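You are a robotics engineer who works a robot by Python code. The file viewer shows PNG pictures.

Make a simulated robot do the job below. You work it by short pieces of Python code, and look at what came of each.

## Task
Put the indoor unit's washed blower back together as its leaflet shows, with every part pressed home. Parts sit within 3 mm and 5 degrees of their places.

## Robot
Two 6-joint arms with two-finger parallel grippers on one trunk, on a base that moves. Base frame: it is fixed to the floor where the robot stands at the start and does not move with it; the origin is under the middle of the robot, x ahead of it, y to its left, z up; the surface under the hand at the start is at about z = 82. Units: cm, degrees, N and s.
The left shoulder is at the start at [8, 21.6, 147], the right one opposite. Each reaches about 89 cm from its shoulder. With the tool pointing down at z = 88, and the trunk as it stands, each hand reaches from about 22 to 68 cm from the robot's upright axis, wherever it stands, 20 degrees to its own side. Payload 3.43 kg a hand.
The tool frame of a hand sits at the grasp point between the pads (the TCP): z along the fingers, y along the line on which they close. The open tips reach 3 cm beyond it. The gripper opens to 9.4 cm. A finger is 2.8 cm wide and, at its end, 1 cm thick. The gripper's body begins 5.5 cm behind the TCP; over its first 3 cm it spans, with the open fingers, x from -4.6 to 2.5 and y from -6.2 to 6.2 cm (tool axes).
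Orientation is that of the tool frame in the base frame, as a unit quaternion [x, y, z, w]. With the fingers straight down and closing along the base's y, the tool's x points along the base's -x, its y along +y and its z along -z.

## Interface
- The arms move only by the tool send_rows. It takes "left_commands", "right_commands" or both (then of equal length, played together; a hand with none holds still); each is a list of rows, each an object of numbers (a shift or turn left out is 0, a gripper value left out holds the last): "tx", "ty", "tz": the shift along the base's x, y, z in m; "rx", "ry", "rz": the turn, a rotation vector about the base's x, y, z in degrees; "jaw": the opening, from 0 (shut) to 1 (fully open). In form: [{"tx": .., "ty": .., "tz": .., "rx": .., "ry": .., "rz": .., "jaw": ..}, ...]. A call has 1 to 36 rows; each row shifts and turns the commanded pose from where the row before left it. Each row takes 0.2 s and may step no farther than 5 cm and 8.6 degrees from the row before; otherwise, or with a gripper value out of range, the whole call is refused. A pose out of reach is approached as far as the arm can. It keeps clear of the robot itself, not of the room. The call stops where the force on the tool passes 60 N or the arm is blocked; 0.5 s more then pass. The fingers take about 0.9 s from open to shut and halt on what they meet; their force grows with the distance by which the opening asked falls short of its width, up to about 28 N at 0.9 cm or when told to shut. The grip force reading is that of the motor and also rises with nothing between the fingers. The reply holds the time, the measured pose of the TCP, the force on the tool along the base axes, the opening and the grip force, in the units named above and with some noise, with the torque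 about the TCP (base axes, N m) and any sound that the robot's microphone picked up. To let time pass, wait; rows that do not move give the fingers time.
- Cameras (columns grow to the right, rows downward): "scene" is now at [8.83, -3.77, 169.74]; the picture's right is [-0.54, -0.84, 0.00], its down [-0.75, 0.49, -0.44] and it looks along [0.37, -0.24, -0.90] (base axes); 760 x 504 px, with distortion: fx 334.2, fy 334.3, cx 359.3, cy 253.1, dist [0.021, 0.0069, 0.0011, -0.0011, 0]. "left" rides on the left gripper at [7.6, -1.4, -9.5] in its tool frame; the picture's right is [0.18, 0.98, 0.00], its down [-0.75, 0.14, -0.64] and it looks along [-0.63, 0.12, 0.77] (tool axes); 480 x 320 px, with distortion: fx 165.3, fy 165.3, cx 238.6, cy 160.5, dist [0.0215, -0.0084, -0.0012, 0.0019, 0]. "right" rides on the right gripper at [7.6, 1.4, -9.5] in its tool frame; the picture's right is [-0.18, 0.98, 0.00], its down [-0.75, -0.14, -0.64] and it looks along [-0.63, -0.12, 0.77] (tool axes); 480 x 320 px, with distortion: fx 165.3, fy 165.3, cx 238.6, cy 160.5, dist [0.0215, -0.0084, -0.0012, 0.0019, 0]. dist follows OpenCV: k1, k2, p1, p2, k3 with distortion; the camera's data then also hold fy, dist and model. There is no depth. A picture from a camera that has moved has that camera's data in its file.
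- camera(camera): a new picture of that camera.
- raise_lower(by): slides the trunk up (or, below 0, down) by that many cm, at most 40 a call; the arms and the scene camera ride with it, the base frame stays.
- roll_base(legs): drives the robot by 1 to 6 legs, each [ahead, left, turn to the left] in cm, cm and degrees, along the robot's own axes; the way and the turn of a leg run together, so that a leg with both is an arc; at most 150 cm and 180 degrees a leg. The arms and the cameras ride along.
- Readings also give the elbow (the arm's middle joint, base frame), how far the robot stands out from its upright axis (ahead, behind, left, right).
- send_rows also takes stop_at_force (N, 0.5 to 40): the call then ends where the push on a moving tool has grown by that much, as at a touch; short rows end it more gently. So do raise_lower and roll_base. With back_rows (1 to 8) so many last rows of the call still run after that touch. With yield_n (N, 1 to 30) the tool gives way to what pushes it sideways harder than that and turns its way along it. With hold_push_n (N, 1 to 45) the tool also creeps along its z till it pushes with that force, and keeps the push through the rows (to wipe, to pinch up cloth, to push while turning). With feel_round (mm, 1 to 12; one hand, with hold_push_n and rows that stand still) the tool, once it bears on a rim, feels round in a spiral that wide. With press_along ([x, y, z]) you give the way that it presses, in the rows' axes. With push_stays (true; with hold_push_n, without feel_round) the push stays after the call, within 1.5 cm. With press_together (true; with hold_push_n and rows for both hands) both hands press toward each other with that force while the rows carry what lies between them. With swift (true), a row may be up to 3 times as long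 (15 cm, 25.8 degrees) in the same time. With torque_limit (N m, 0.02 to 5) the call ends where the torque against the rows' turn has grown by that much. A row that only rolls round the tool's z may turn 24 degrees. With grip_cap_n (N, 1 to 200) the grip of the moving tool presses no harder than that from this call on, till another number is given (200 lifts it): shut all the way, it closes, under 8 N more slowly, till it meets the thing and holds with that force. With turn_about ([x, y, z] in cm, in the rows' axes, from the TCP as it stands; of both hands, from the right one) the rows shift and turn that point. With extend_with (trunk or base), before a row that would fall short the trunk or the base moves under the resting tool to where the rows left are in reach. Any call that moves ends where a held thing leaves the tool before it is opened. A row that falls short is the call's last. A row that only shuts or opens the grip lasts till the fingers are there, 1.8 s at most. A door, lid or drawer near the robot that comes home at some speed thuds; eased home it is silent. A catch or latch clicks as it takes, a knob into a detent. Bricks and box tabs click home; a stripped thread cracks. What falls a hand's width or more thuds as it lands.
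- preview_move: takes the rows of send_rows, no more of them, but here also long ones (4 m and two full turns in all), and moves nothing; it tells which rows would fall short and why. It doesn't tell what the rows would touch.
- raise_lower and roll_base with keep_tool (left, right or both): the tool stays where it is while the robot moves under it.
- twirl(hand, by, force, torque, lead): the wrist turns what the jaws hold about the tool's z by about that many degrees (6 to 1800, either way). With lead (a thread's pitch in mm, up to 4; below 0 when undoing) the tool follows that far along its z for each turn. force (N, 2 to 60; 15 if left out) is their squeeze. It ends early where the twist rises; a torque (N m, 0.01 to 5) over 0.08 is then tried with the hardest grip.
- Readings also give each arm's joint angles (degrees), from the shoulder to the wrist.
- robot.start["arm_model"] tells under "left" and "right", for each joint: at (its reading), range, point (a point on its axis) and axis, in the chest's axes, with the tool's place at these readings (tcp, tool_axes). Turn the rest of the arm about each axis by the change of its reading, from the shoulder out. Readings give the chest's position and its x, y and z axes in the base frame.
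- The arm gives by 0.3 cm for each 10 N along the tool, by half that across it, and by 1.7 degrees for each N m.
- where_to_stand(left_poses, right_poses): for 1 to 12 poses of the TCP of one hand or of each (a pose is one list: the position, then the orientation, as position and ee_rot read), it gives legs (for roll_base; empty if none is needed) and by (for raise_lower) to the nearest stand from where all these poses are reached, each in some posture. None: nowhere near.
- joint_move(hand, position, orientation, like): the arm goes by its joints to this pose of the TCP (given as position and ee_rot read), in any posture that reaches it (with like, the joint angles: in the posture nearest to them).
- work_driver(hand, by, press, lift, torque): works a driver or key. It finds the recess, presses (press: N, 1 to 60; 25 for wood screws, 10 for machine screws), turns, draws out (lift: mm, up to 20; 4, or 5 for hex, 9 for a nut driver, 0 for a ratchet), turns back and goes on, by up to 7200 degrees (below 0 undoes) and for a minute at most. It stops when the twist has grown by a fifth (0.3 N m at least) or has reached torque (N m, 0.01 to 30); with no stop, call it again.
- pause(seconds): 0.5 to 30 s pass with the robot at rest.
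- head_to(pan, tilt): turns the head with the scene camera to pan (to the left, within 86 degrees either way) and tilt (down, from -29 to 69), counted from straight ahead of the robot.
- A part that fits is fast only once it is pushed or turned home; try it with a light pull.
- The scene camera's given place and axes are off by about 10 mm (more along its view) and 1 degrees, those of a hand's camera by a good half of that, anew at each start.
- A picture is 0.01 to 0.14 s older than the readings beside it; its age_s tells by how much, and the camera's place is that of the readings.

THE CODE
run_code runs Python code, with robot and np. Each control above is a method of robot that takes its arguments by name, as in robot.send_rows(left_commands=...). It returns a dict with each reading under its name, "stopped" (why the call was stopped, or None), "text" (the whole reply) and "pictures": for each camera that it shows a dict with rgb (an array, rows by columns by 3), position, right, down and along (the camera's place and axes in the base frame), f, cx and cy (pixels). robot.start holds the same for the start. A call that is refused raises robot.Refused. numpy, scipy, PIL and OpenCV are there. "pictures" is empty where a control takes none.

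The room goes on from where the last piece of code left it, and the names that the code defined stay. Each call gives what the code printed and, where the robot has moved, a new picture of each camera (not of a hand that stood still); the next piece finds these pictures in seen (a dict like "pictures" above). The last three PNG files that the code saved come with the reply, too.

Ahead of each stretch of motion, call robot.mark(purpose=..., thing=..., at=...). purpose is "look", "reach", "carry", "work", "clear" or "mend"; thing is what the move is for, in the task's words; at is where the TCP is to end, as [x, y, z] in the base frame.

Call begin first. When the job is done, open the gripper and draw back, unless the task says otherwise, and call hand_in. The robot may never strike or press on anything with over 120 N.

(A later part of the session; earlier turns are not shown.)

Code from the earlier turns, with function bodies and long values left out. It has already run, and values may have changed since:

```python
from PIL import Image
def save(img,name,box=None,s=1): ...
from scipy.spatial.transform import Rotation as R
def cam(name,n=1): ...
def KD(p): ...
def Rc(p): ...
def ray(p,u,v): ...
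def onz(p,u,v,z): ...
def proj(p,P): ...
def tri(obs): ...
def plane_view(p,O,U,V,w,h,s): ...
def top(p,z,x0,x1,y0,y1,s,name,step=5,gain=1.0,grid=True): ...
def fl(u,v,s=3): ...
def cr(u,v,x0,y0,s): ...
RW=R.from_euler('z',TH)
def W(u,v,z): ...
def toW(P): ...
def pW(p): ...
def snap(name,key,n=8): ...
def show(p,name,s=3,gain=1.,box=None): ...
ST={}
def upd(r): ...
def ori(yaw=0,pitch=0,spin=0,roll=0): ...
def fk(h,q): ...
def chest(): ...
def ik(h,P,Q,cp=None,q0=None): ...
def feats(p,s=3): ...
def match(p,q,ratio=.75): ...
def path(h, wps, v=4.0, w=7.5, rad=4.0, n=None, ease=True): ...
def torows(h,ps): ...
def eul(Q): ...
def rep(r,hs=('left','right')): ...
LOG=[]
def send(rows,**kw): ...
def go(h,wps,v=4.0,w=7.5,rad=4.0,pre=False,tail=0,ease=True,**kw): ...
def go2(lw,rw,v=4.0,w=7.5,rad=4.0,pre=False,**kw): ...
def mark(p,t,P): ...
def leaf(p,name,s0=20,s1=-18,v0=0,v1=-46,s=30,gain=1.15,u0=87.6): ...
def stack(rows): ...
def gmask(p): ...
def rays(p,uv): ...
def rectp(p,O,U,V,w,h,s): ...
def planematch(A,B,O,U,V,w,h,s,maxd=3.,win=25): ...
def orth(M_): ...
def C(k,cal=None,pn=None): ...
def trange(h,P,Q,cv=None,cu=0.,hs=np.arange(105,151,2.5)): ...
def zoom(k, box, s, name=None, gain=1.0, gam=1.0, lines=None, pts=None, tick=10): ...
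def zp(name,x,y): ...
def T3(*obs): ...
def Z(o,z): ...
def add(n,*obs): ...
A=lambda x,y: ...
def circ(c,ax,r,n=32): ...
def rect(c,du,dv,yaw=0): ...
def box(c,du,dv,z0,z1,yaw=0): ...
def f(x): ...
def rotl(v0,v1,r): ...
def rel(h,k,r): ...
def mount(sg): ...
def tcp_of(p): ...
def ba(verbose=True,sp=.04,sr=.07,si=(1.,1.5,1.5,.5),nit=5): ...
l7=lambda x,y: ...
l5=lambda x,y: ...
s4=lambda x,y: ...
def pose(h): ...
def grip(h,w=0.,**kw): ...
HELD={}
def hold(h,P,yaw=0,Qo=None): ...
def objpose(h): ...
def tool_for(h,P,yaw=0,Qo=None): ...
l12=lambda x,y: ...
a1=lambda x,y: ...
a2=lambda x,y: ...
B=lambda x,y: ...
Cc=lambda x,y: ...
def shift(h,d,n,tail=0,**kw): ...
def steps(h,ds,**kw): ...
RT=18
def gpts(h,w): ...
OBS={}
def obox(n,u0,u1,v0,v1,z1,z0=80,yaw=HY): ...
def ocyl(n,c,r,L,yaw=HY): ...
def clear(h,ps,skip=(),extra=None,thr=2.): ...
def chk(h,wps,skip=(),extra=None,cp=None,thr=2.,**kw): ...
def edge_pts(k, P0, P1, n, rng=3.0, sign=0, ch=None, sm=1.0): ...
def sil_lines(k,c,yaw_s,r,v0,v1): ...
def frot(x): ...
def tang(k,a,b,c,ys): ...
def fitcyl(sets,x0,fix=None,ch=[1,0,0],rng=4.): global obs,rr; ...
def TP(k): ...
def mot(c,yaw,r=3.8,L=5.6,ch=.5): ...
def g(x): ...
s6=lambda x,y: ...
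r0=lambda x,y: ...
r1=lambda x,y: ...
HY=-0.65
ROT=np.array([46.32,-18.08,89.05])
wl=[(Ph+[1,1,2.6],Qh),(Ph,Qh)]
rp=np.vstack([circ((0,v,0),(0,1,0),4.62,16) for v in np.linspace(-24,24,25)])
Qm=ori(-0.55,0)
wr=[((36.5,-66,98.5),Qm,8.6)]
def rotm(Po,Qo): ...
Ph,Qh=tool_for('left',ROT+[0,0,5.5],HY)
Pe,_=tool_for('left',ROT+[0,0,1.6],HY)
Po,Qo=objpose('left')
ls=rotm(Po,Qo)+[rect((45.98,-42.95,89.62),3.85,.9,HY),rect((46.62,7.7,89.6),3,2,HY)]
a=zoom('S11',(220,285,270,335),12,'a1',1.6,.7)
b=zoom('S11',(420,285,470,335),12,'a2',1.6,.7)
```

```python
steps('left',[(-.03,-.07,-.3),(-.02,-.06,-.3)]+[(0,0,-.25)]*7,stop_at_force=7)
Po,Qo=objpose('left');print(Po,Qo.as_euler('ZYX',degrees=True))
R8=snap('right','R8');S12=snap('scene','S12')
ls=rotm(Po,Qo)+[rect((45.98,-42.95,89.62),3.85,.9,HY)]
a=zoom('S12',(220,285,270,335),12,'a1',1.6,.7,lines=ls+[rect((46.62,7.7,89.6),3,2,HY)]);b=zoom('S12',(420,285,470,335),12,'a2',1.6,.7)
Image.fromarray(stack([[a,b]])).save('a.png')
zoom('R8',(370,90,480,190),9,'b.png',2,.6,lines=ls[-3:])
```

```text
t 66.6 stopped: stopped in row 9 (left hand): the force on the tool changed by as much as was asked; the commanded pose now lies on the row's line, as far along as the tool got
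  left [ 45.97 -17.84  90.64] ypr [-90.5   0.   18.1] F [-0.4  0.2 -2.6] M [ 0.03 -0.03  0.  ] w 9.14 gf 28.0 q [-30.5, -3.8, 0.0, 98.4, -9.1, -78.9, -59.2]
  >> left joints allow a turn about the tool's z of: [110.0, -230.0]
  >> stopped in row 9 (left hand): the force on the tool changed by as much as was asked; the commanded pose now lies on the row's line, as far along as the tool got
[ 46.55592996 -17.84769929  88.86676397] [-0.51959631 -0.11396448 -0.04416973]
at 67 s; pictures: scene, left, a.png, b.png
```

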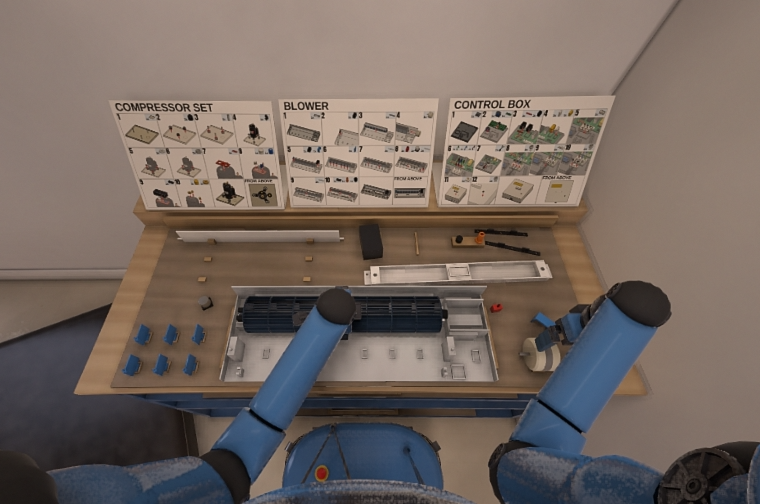

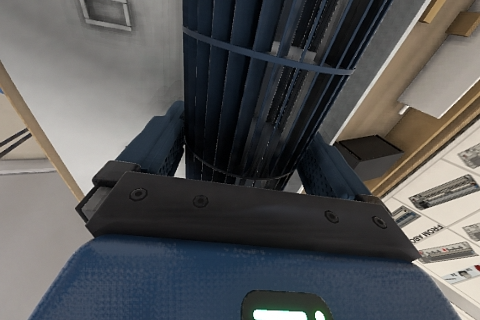

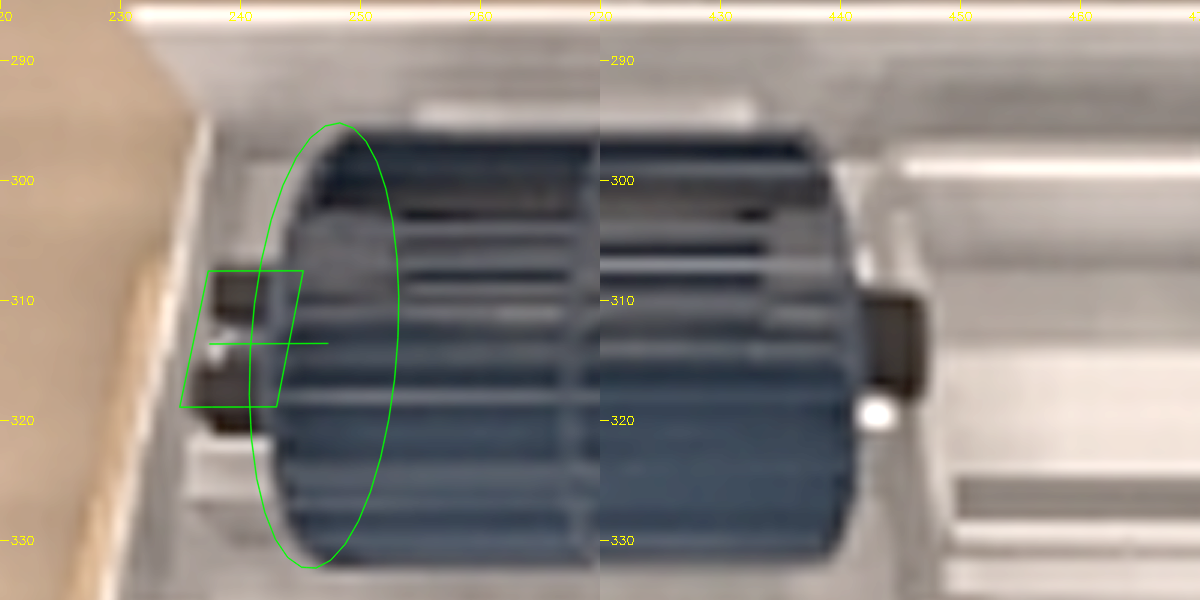

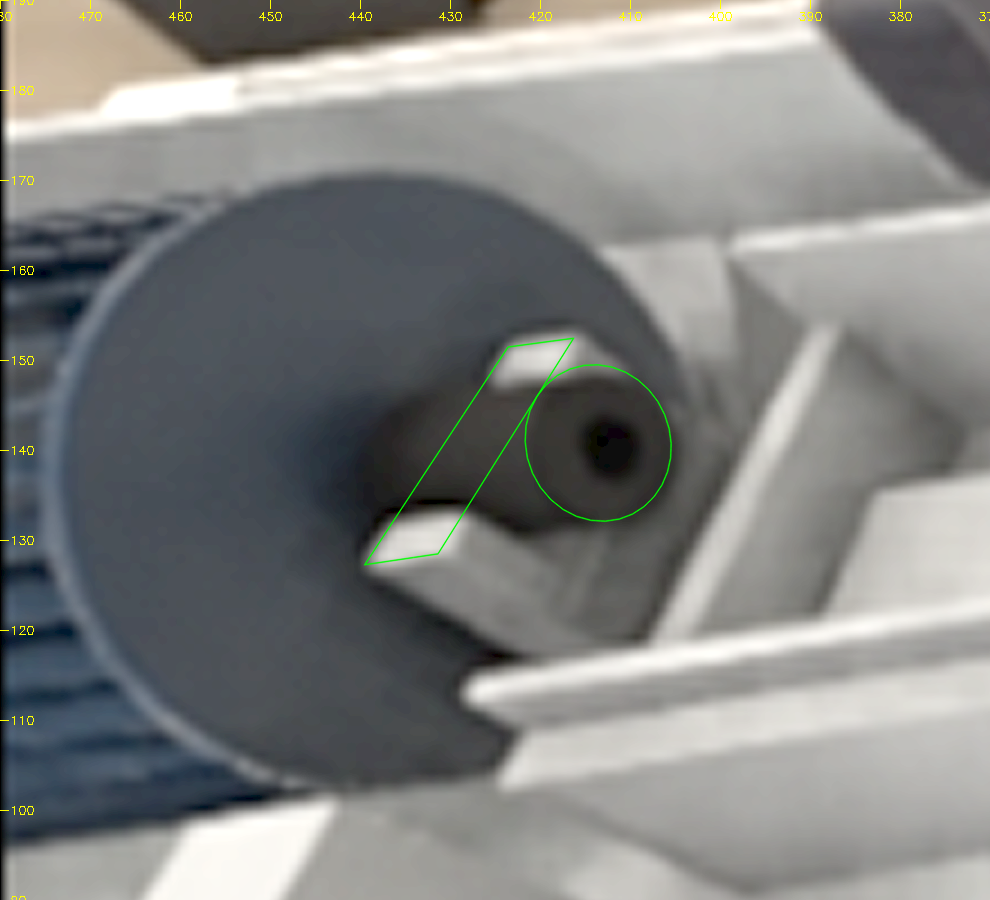

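```python
mark('work','rotor',pose('left')[0])
r=send({'left':[{'tx':0.}]*4},hold_push_n=16,press_along=[0,0,-1])
Po,Qo=objpose('left');print(Po)
fz=toW(ST['left_force'])[2]
mark('clear','rotor',pose('left')[0]+[-2.5,0,8])
steps('left',[(0,0,max(0,fz-1)*.04),(0,0,0,9.4),(0,0,0),(0,0,0)])
Po,Qo=objpose('left');print(Po)
```

```text
t 67.7 stopped: None
  left [ 45.85 -18.07  90.55] ypr [-90.6   0.1  18.6] F [-2.8  3.8 13.4] M [ 0.06 -0.05 -0.03] w 9.14 gf 28.0 q [-30.6, -3.7, 0.0, 98.0, -9.4, -78.3, -59.0]
  >> left joints allow a turn about the tool's z of: [110.0, -230.0]
[ 46.44560865 -18.08286822  88.77327656]
t 68.6 stopped: None
  left [ 45.82 -17.97  90.36] ypr [-90.5   0.   18.1] F [0.2 0.1 0. ] M [ 0.02 -0.01 -0.01] w 9.4 gf 0.1 q [-30.6, -3.6, 0.0, 97.8, -9.1, -78.4, -59.1]
  >> left joints allow a turn about the tool's z of: [110.0, -230.0]
[ 46.39845194 -17.97398513  88.57967264]
at 69 s; pictures: scene
```

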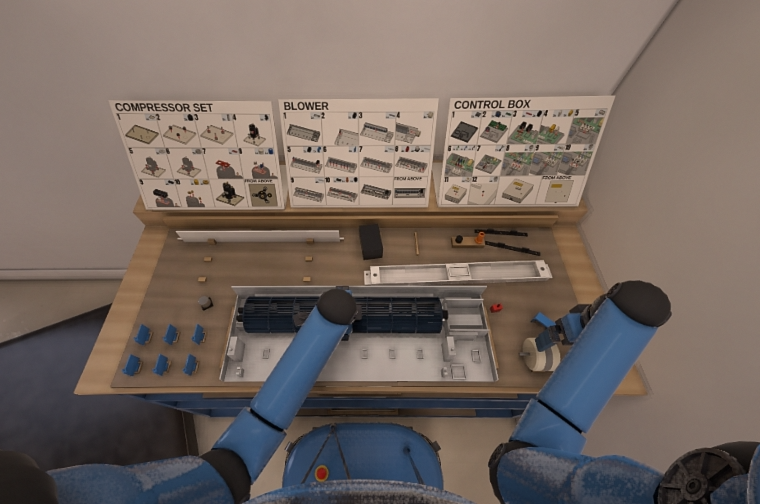

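```python
m=mot((36.57,-66.0,87.2),-0.55,3.8)
zoom('R8',(200,50,300,140),10,'a.png',1.8,.8,lines=m)
zoom('L10',(310,10,480,190),6,'b.png',1.5,.5)
zoom('R8',(310,20,440,170),7,'c.png',1.8,1)
```

```text
at 69 s; pictures: a.png, b.png, c.png
```

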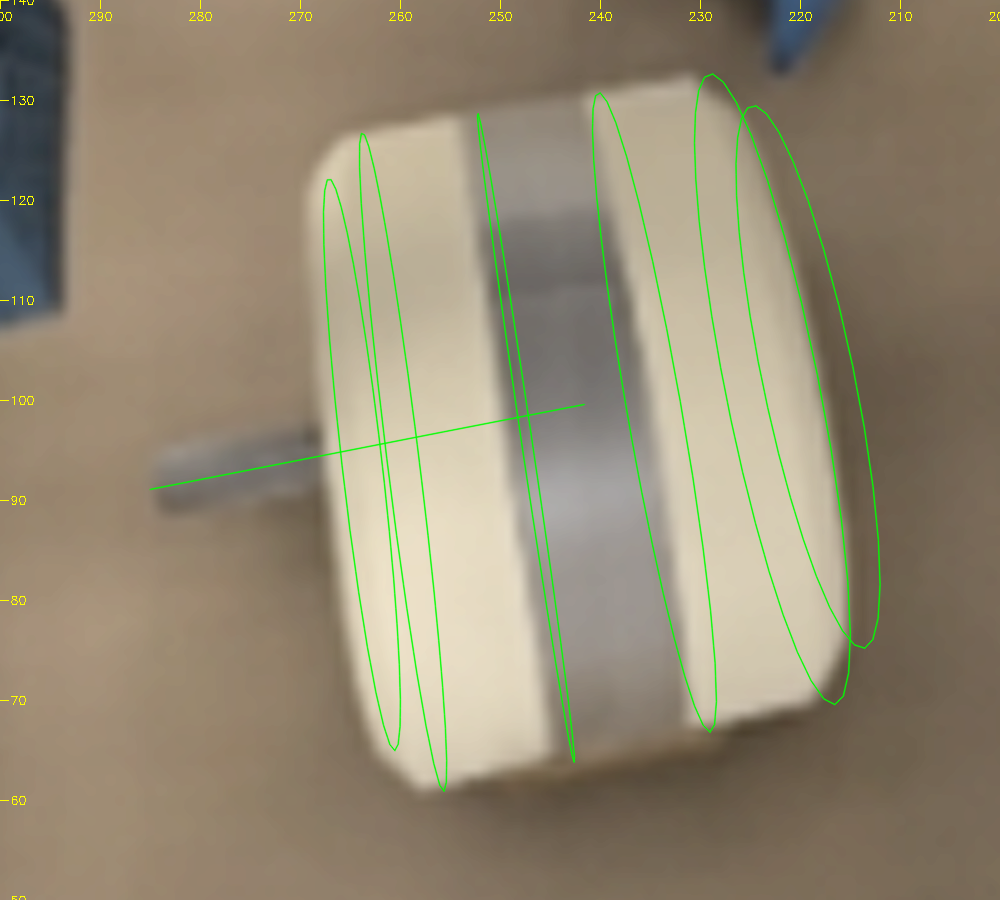

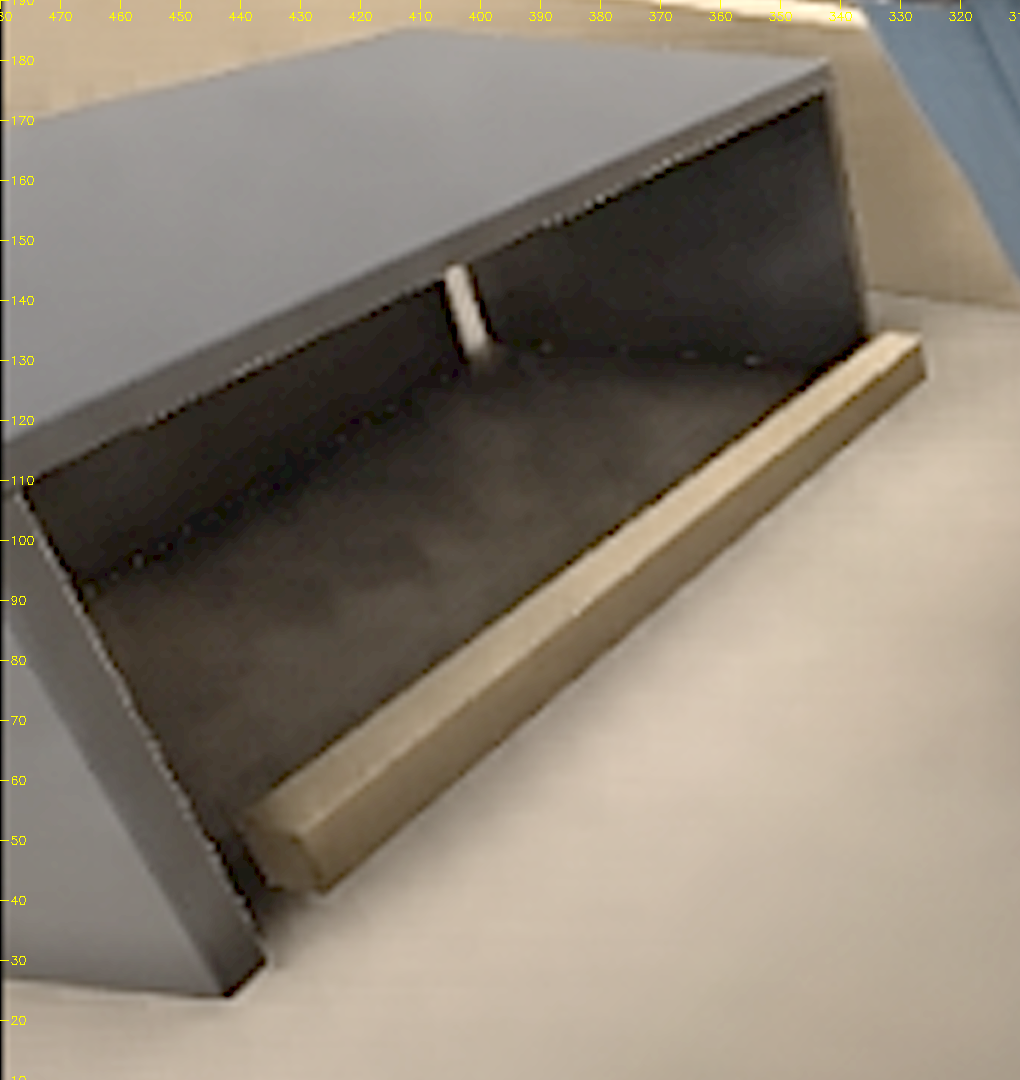

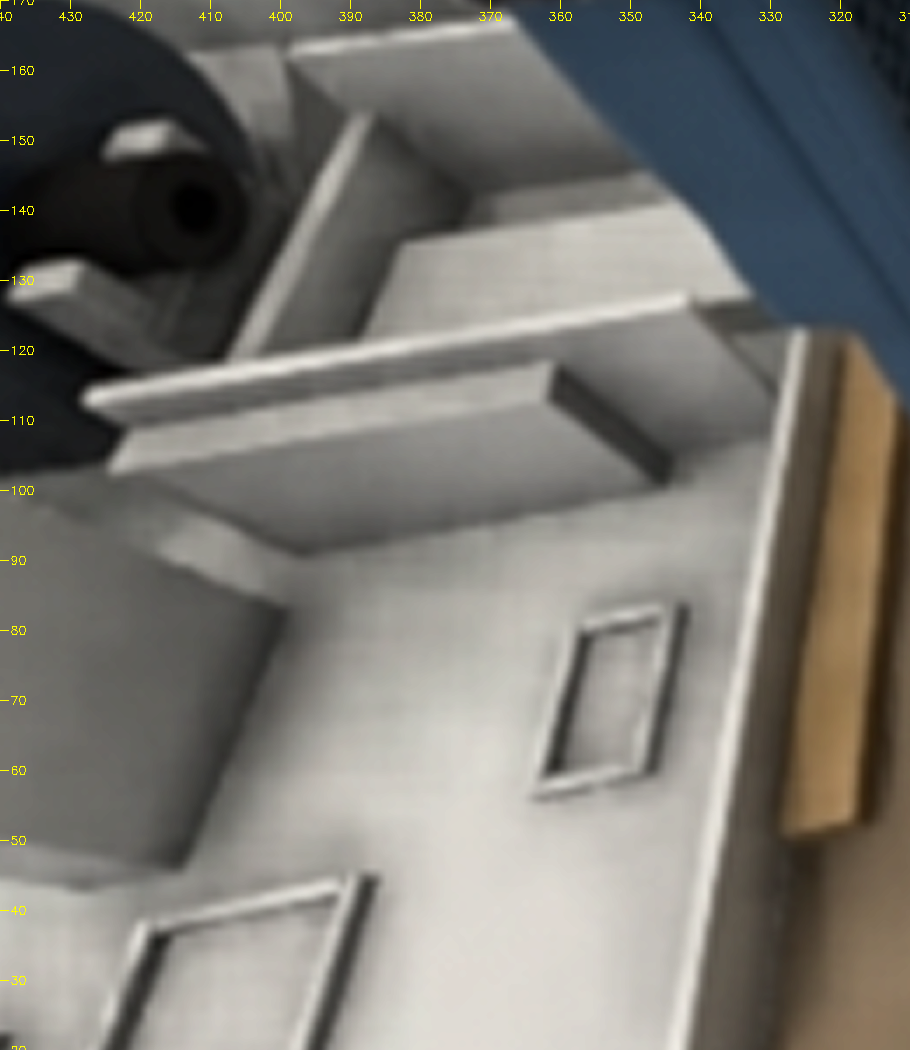

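```python
ocyl('rotor',(46.33,-18.05,88.85),4.62,47.7);ocyl('hub',(46.03,-43,88.85),1.2,2.2)
Pt,Qt=pose('left')
Qc=ori(-173,0)
wl=[(Pt-Qt.apply([0,0,2.2]),Qt),(Pt-Qt.apply([0,0,9]),Qt),((56,-21,107),ori(0,10,-130)),((66.5,-24.5,112),Qc,8.8)]
chk('left',wl,v=[.8,3,4,4],w=8.3)
Pm=np.array([36.57,-65.8,92.0]);wr=[(Pm,Qm,8.6)]
chk('right',wr)
mark('reach','motor',Pm)
go2(wl,wr,v=([.8,3,4,4],2),w=8.3)
R9=snap('right','R9');S13=snap('scene','S13');L25=snap('left','L25')
m=mot((36.57,-65.8,87.2),-0.55,3.8,5.5)
zoom('R9',(170,60,330,190),7,'a.png',1.8,.8,lines=m)
ls=rotm(np.array([46.33,-18.05,88.85]),R.from_euler('z',HY,degrees=True))
a=zoom('S13',(220,285,270,335),12,'a1',1.6,.7);b=zoom('S13',(420,285,470,335),12,'a2',1.6,.7)
Image.fromarray(stack([[a,b]])).save('b.png')
```

```text
left 16 rows; short: [] end q [ -22.8   47.2    0.    61.5    0.  -108.7 -149.9] clear {'back': (0.67, 0, 'finger'), 'rotor': (0.06, 0, 'finger')}
right 3 rows; short: [] end q [ 40.   -2.9   0.  101.6   0.  -98.7 -39.8] clear {'motor': (1.3, 2, 'finger')}
t 73.1 stopped: None
  left [ 66.67 -24.45 112.12] ypr [-173.4    0.1   -0.1] F [-0.3 -0.4  0.1] M [-0.01 -0.02  0.02] w 8.8 gf 0.0 q [-22.9, 47.8, 0.0, 60.8, 0.1, -108.8, -150.2]
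  right [ 36.54 -65.51  91.9 ] ypr [-0.3  0.1  0.2] F [-0.1  0.3 -0.4] M [ 0.01  0.02 -0.01] w 8.62 gf 0.0 q [39.8, -3.3, 0.0, 102.1, 0.2, -98.7, -39.6]
  >> left joints allow a turn about the tool's z of: [20.0, -320.0]
  >> right joints allow a turn about the tool's z of: [210.0, -130.0]
at 73 s; pictures: scene, right, left, a.png, b.png
```

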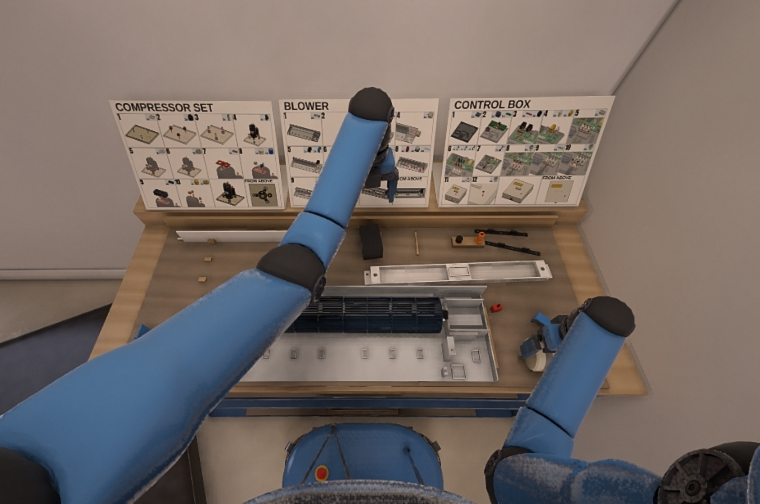

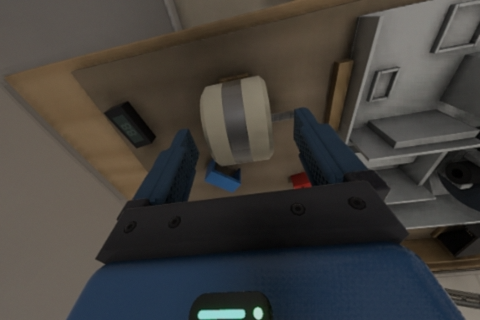

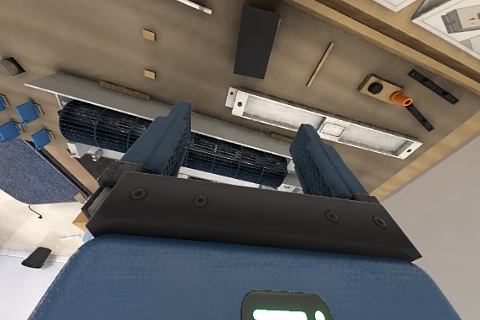

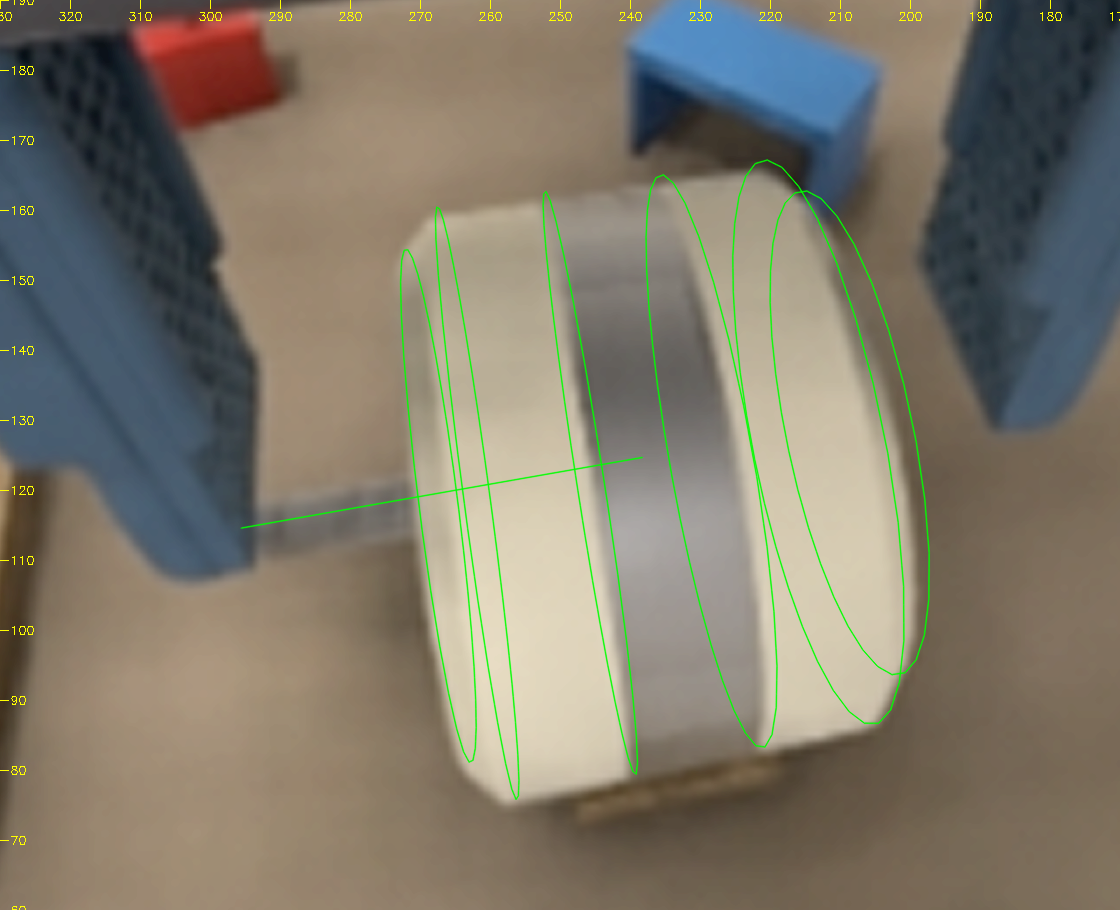

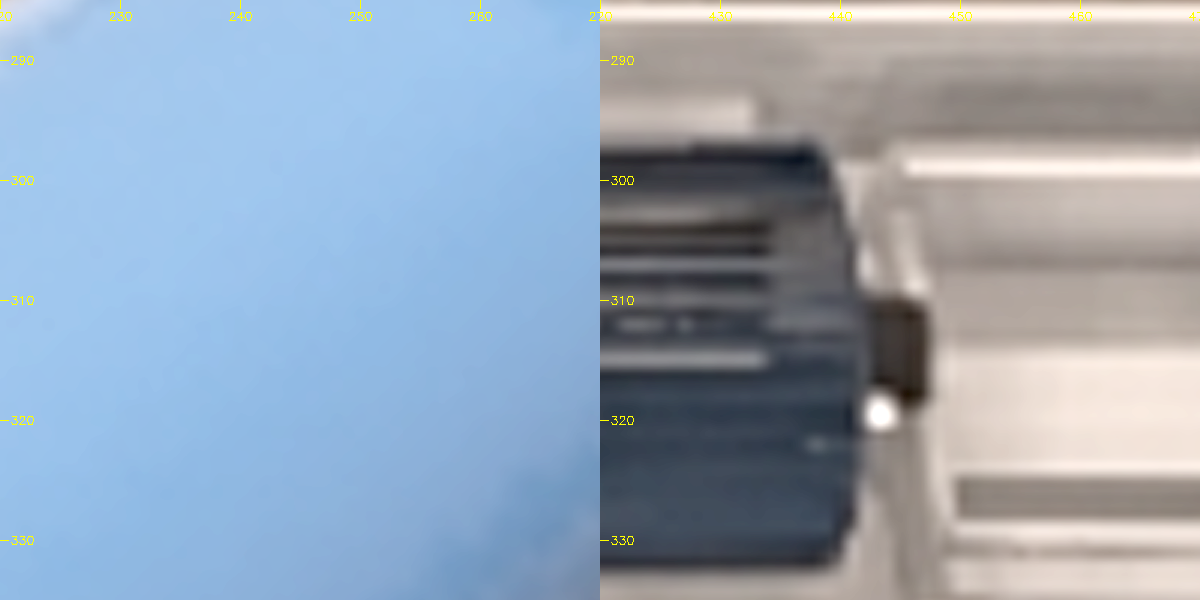

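```python
grip('right')
R10=snap('right','R10')
Pt,Qt=pose('right')
ML=ST['right_width']+.07
hold('right',(36.53,Pt[1],87.15),eul(Qt)[0])
BAY=np.array([45.96,-50.7,88.87])
OBS.pop('motor')
mp=np.vstack([circ((0,v,0),(0,1,0),3.8,16) for v in (-2.3,0,2.3)]+[[(0,5.3,0)]])
Ph,Qh=tool_for('right',BAY+[0,0,4.6],HY)
w=[(Pt+[0,0,6.3],None),(Ph+[0,0,.5],Qh),(Ph,Qh)]
chk('right',w,extra=mp,v=[2.5,3,1],rad=3)
if 5<ST['right_width']<6:
    mark('carry','motor',tool_for('right',BAY,HY)[0])
    go('right',w,v=[2.5,3,1],rad=3,tail=2)
    Po,Qo=objpose('right');print(Po,Qo.as_euler('ZYX',degrees=True))
    R11=snap('right','R11');S14=snap('scene','S14')
    m=mot(Po,HY,3.8,ML)+[[(41.92,-54.13,89.2),(42.03,-44.7,89.2)],[(49.97,-54.2,89.2),(50.08,-44.7,89.2)],circ((46.04,-44.15,88.85),(0,1,0),1.2)]
    zoom('R11',(150,20,370,190),6,'a.png',1.8,.8,lines=m)
```

```text
t 74.5 stopped: None
  right [ 36.58 -65.58  92.06] ypr [-0.7  0.  -0.1] F [ 1.1 -2.9  0.1] M [ 0.01 -0.06 -0.05] w 5.41 gf 27.6 q [39.8, -3.2, 0.0, 102.2, 0.0, -98.8, -39.3]
  >> right joints allow a turn about the tool's z of: [210.0, -130.0]
right 10 rows; short: [] end q [  10.6    1.6    0.   108.2   -0.1 -109.7  -10.2] clear {'table': (0.73, 0, 'held'), 'mwF': (0.74, 6, 'held'), 'mwB': (1.91, 9, 'held')}
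t 77.1 stopped: None
  right [ 46.1  -50.78  98.35] ypr [-0.6 -0.1 -0. ] F [ 0.4  0.5 -8. ] M [0.01 0.01 0.  ] w 5.41 gf 28.0 q [10.5, 1.8, 0.0, 107.9, -0.1, -109.8, -10.1]
  >> right joints allow a turn about the tool's z of: [180.0, -160.0]
[ 46.03549793 -50.78235019  93.44567251] [-0.63071813  0.18226071  0.01167273]
at 77 s; pictures: scene, right, a.png
```

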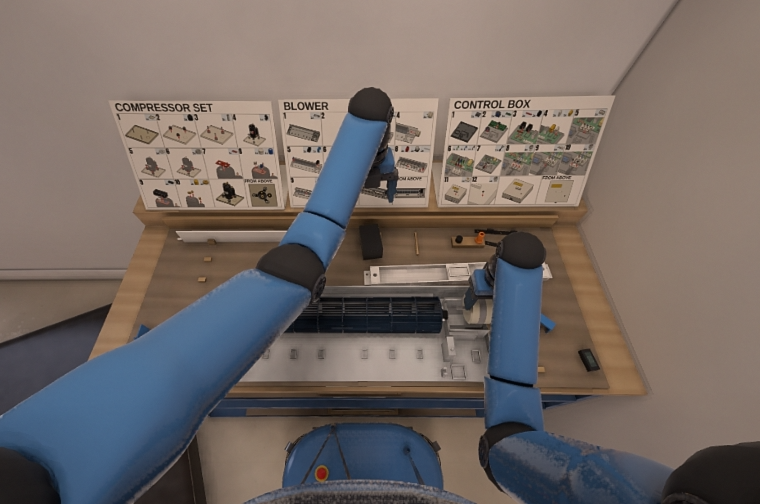

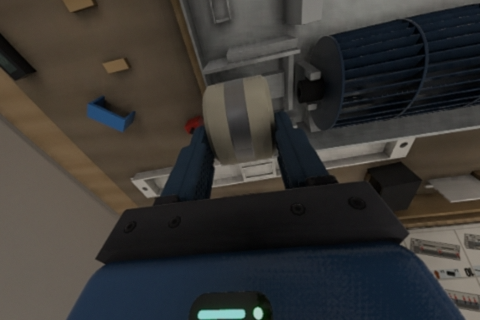

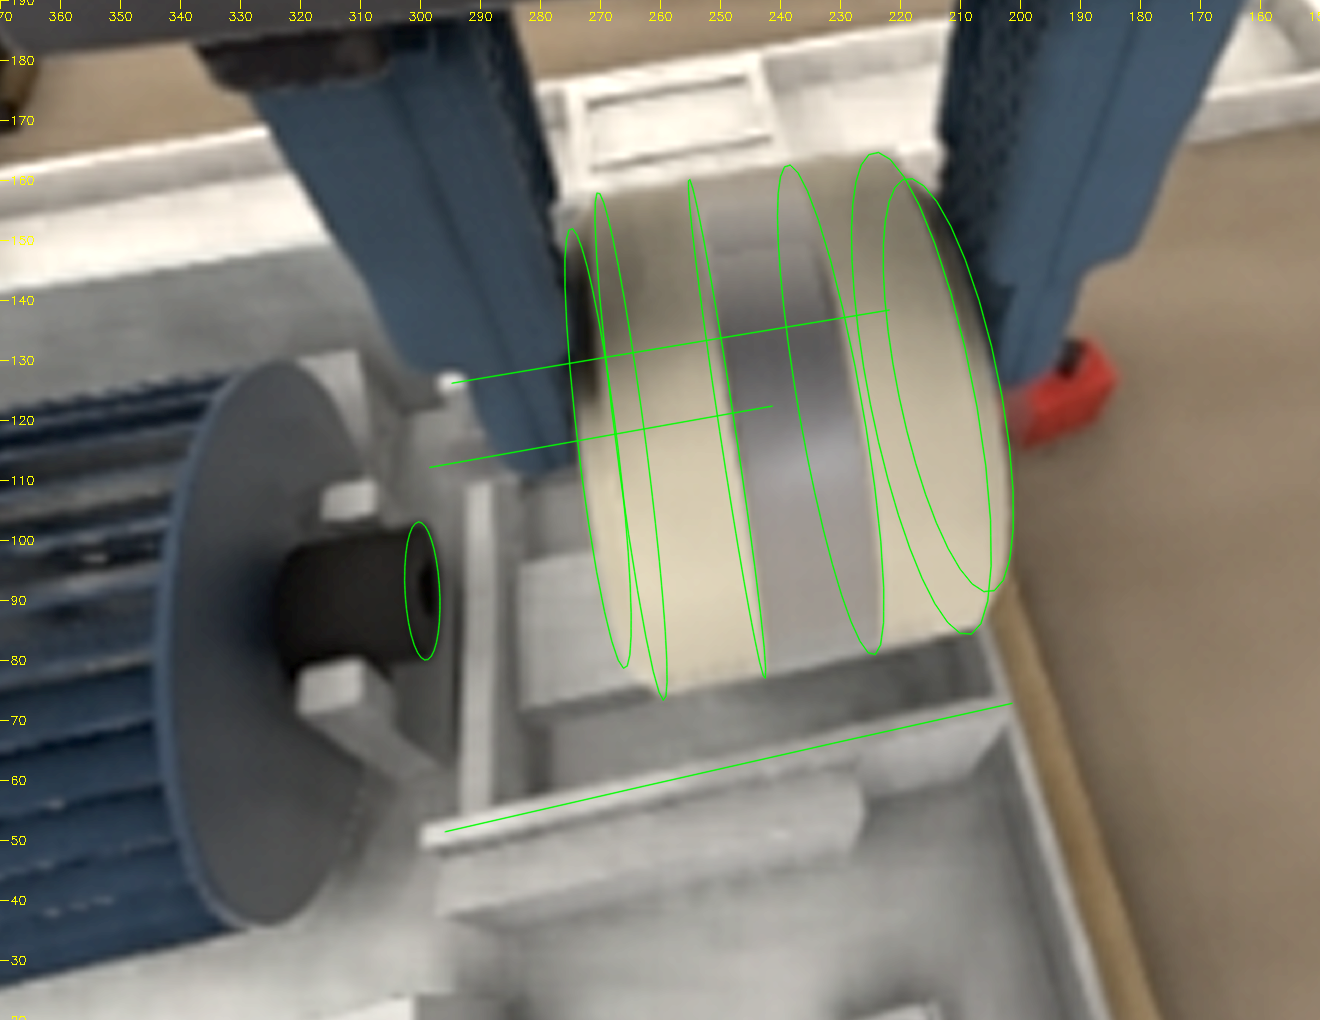

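```python
steps('right',[(-.04,.03,-.5)]+[(0,0,-.5)]*6+[(0,0,-.25)]*6,stop_at_force=6)
Po,Qo=objpose('right');print(Po,Qo.as_euler('ZYX',degrees=True))
R12=snap('right','R12');S15=snap('scene','S15')
zoom('R12',(250,80,340,160),12,'a.png',2,.7)
zoom('S15',(425,285,495,340),12,'b.png',1.5,.7)
```

```text
t 80.0 stopped: stopped in row 12 (right hand): the force on the tool changed by as much as was asked; the commanded pose now lies on the row's line, as far along as the tool got
  right [ 46.12 -50.9   94.  ] ypr [-0.5 -0.4  0. ] F [-1.1 -0.3 -7.3] M [ 0.07  0.1  -0.06] w 5.41 gf 27.7 q [10.7, 0.7, 0.0, 101.6, 0.0, -102.5, -10.2]
  >> right joints allow a turn about the tool's z of: [180.0, -160.0]
  >> stopped in row 12 (right hand): the force on the tool changed by as much as was asked; the commanded pose now lies on the row's line, as far along as the tool got
[ 46.03672023 -50.89193374  89.09507183] [-0.5640972   0.40612264  0.0635402 ]
at 80 s; pictures: scene, right, a.png, b.png
```

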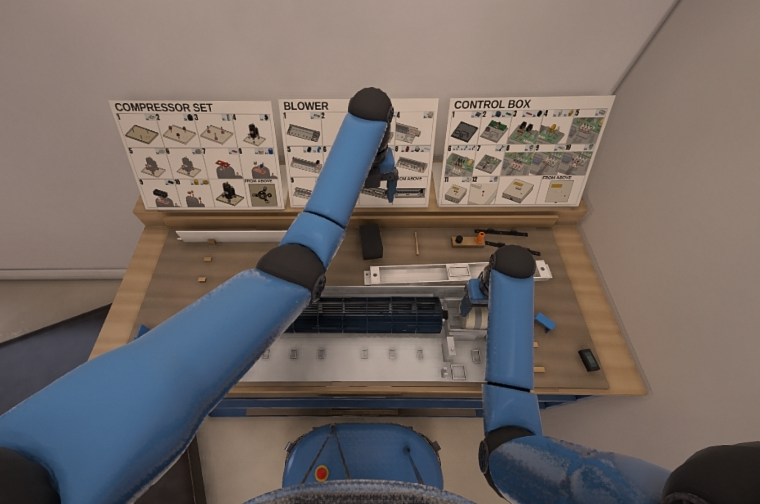

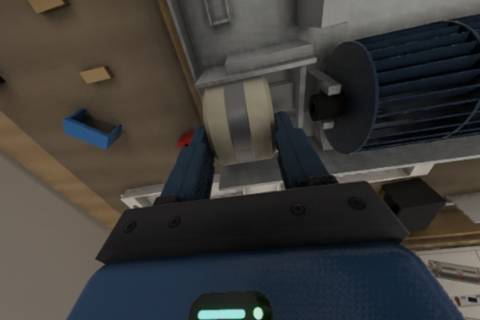

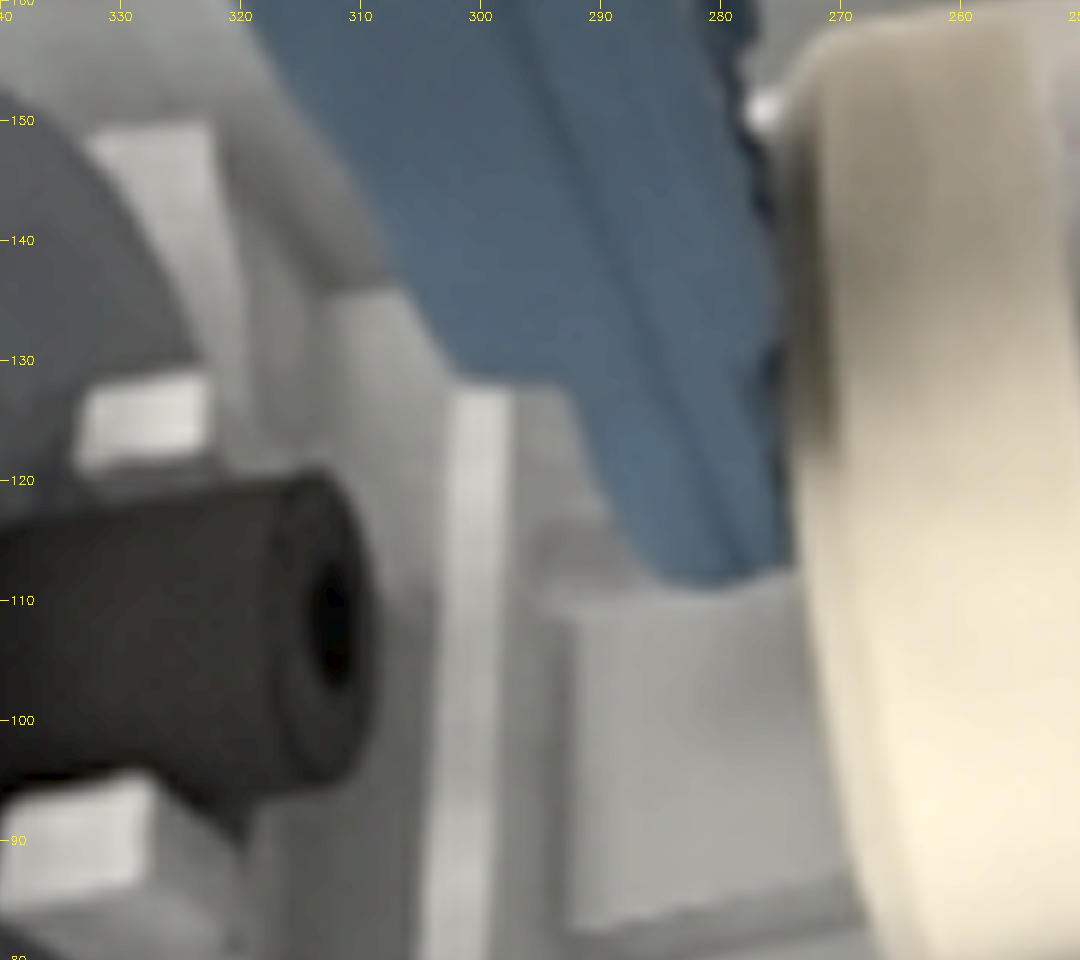

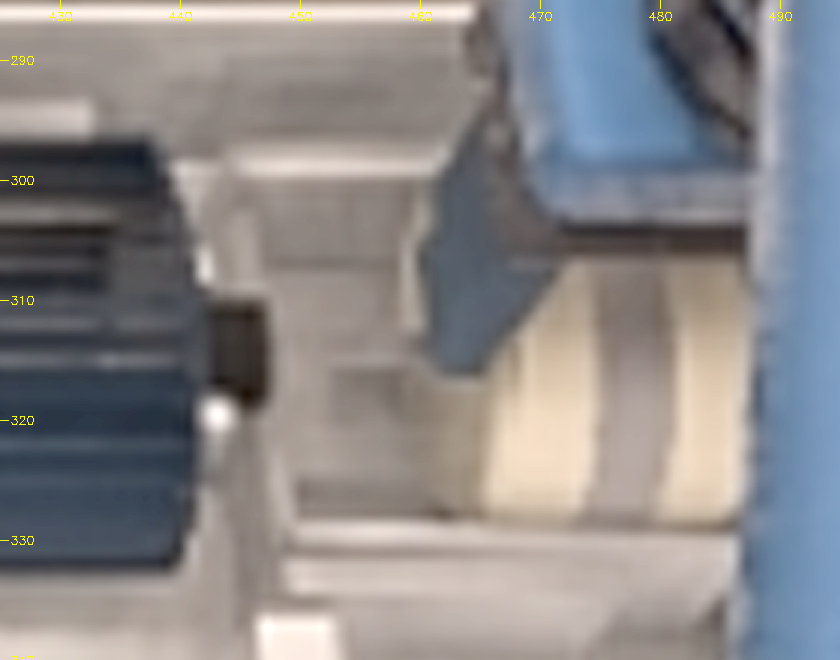

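```python
mark('work','motor',tool_for('right',(46.02,-47.7,88.87),HY)[0])
r=steps('right',[(0,.05,-.17),(0,.15,-.15),(0,.3,0),(0,.3,0),(0,.25,0),(0,.15,0),(0,0,0),(0,0,0)])
Po,Qo=objpose('right');print(Po,Qo.as_euler('ZYX',degrees=True),toW(r.get('right_mean force',[0,0,0])))
R13=snap('right','R13',12);S16=snap('scene','S16',12)
a=Qo.apply([0,1,0])
ls=[circ(Po+a*(ML/2+2.5),a,.4),circ(Po+a*(ML/2+1.5),a,.4)]
x=zoom('R13',(270,88,320,133),14,'a1',2,.8,tick=5);y=zoom('R13',(270,88,320,133),14,'a1',2,.8,lines=ls,tick=5)
Image.fromarray(stack([[x,y]])).save('a.png')
x=zoom('S16',(435,298,470,330),18,'b1',1.5,.9,tick=5);y=zoom('S16',(435,298,470,330),18,'b1',1.5,.9,tick=5,lines=ls)
Image.fromarray(stack([[x,y]])).save('b.png')
```

```text
t 81.7 stopped: None
  right [ 46.11 -49.57  94.03] ypr [-0.5 -0.2 -0.1] F [-1.4 -2.6 -2.3] M [0.   0.05 0.  ] w 5.41 gf 27.9 q [8.7, 0.4, 0.0, 101.9, -0.1, -102.4, -8.3]
  >> right joints allow a turn about the tool's z of: [180.0, -160.0]
[ 46.03810326 -49.57366367  89.11891945] [-0.52244779  0.2409741  -0.02708926] [-1.87291853 -1.97594943 -2.61      ]
at 82 s; pictures: scene, right, a.png, b.png
```

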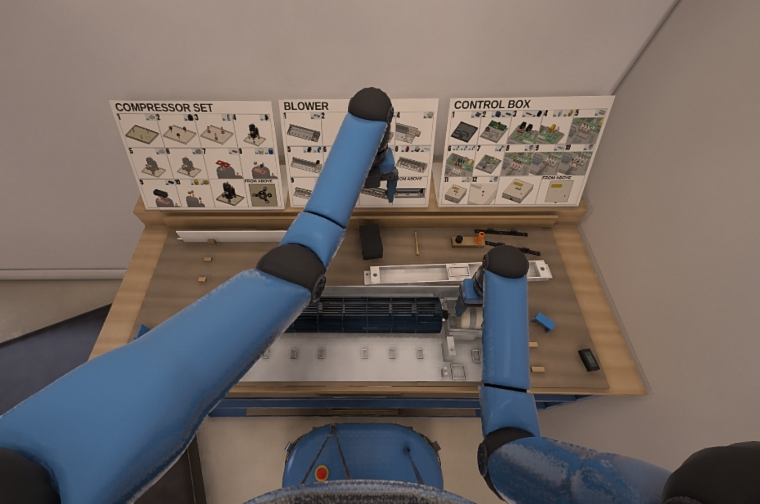

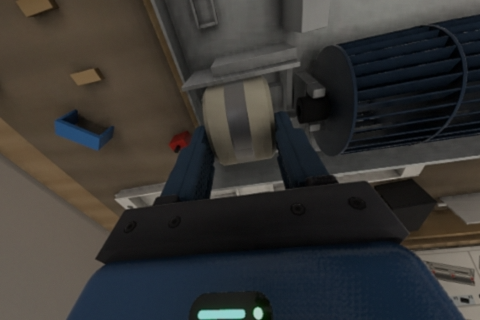

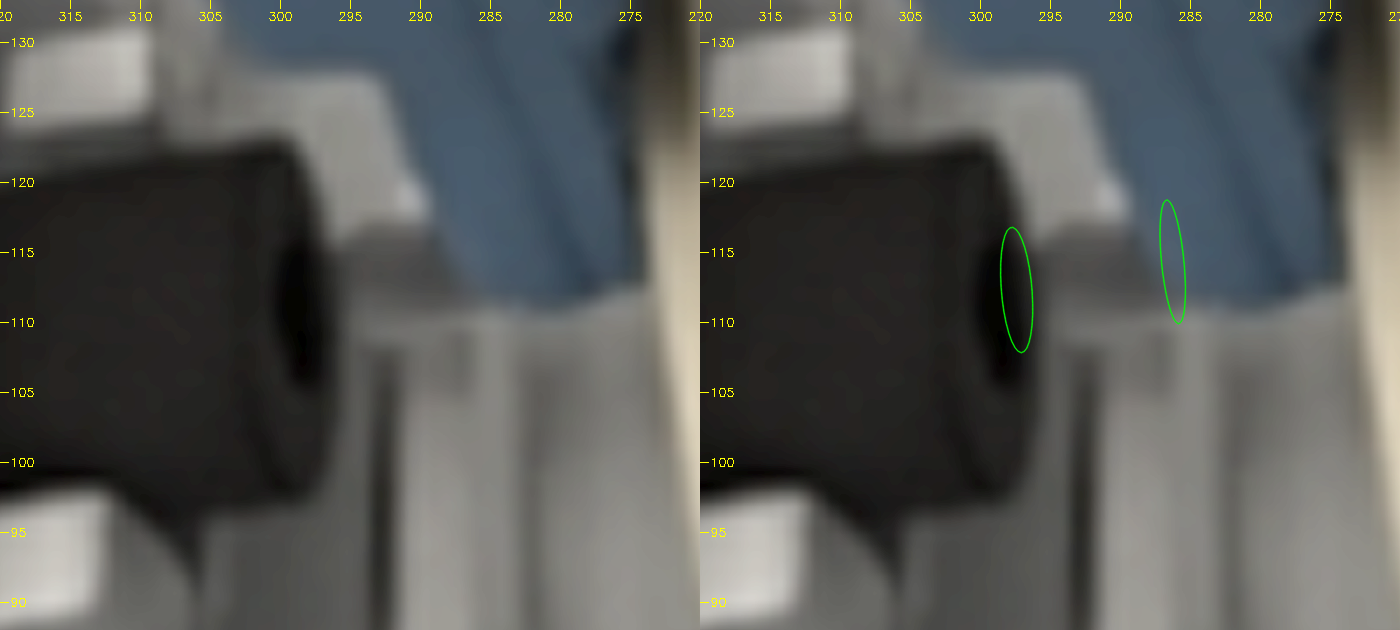

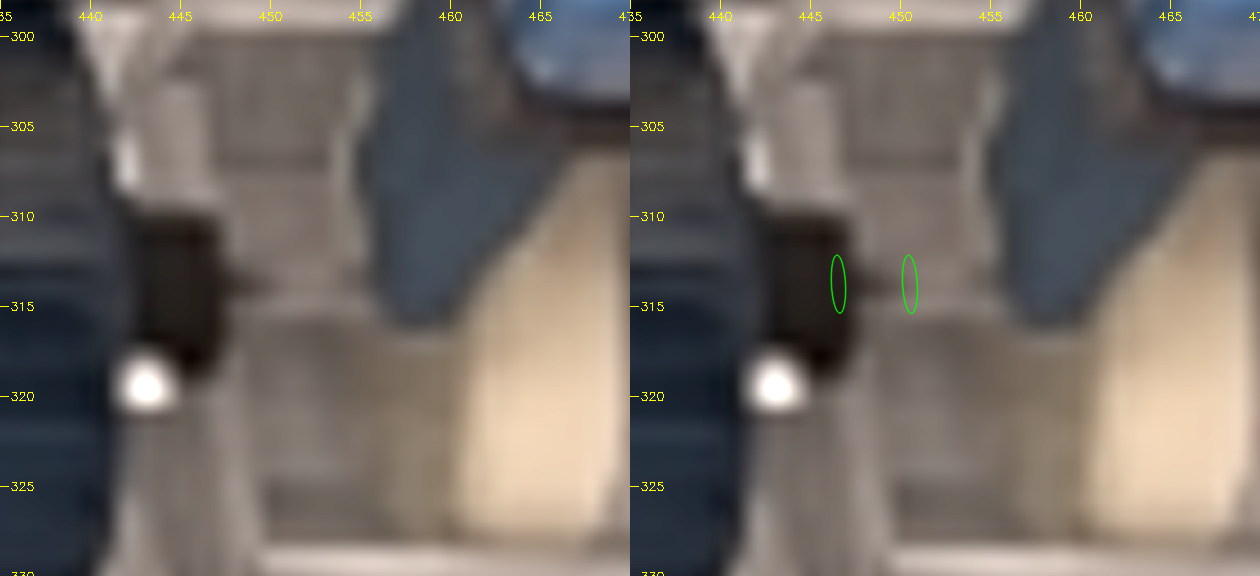

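```python
r=steps('right',[(-.13,0,-.08),(0,.05,0)]+[(0.003,.25,0)]*9,stop_at_force=9)
Po,Qo=objpose('right');print(Po,Qo.as_euler('ZYX',degrees=True))
R14=snap('right','R14',10);S17=snap('scene','S17',10)
zoom('R14',(250,60,340,150),10,'a.png',2,.7)
x=zoom('S16',(425,290,470,335),14,'b1',1.5,.9,tick=5);y=zoom('S17',(425,290,470,335),14,'b1',1.5,.9,tick=5)
Image.fromarray(stack([[x,y]])).save('b.png')
```

```text
t 83.2 stopped: stopped in row 5 (right hand): the force on the tool changed by as much as was asked; the commanded pose now lies on the row's line, as far along as the tool got
  right [ 45.9  -49.06  93.99] ypr [-0.5 -0.2  0.3] F [-0.7  1.4 -3.2] M [ 0.17 -0.01  0.03] w 5.41 gf 27.7 q [8.2, 0.1, 0.0, 102.2, 0.3, -102.4, -7.8]
  >> right joints allow a turn about the tool's z of: [180.0, -160.0]
  >> stopped in row 5 (right hand): the force on the tool changed by as much as was asked; the commanded pose now lies on the row's line, as far along as the tool got
[ 45.82368917 -49.02683407  89.08377443] [-0.50014347  0.28038981  0.38969335]
at 83 s; pictures: scene, right, a.png, b.png
```

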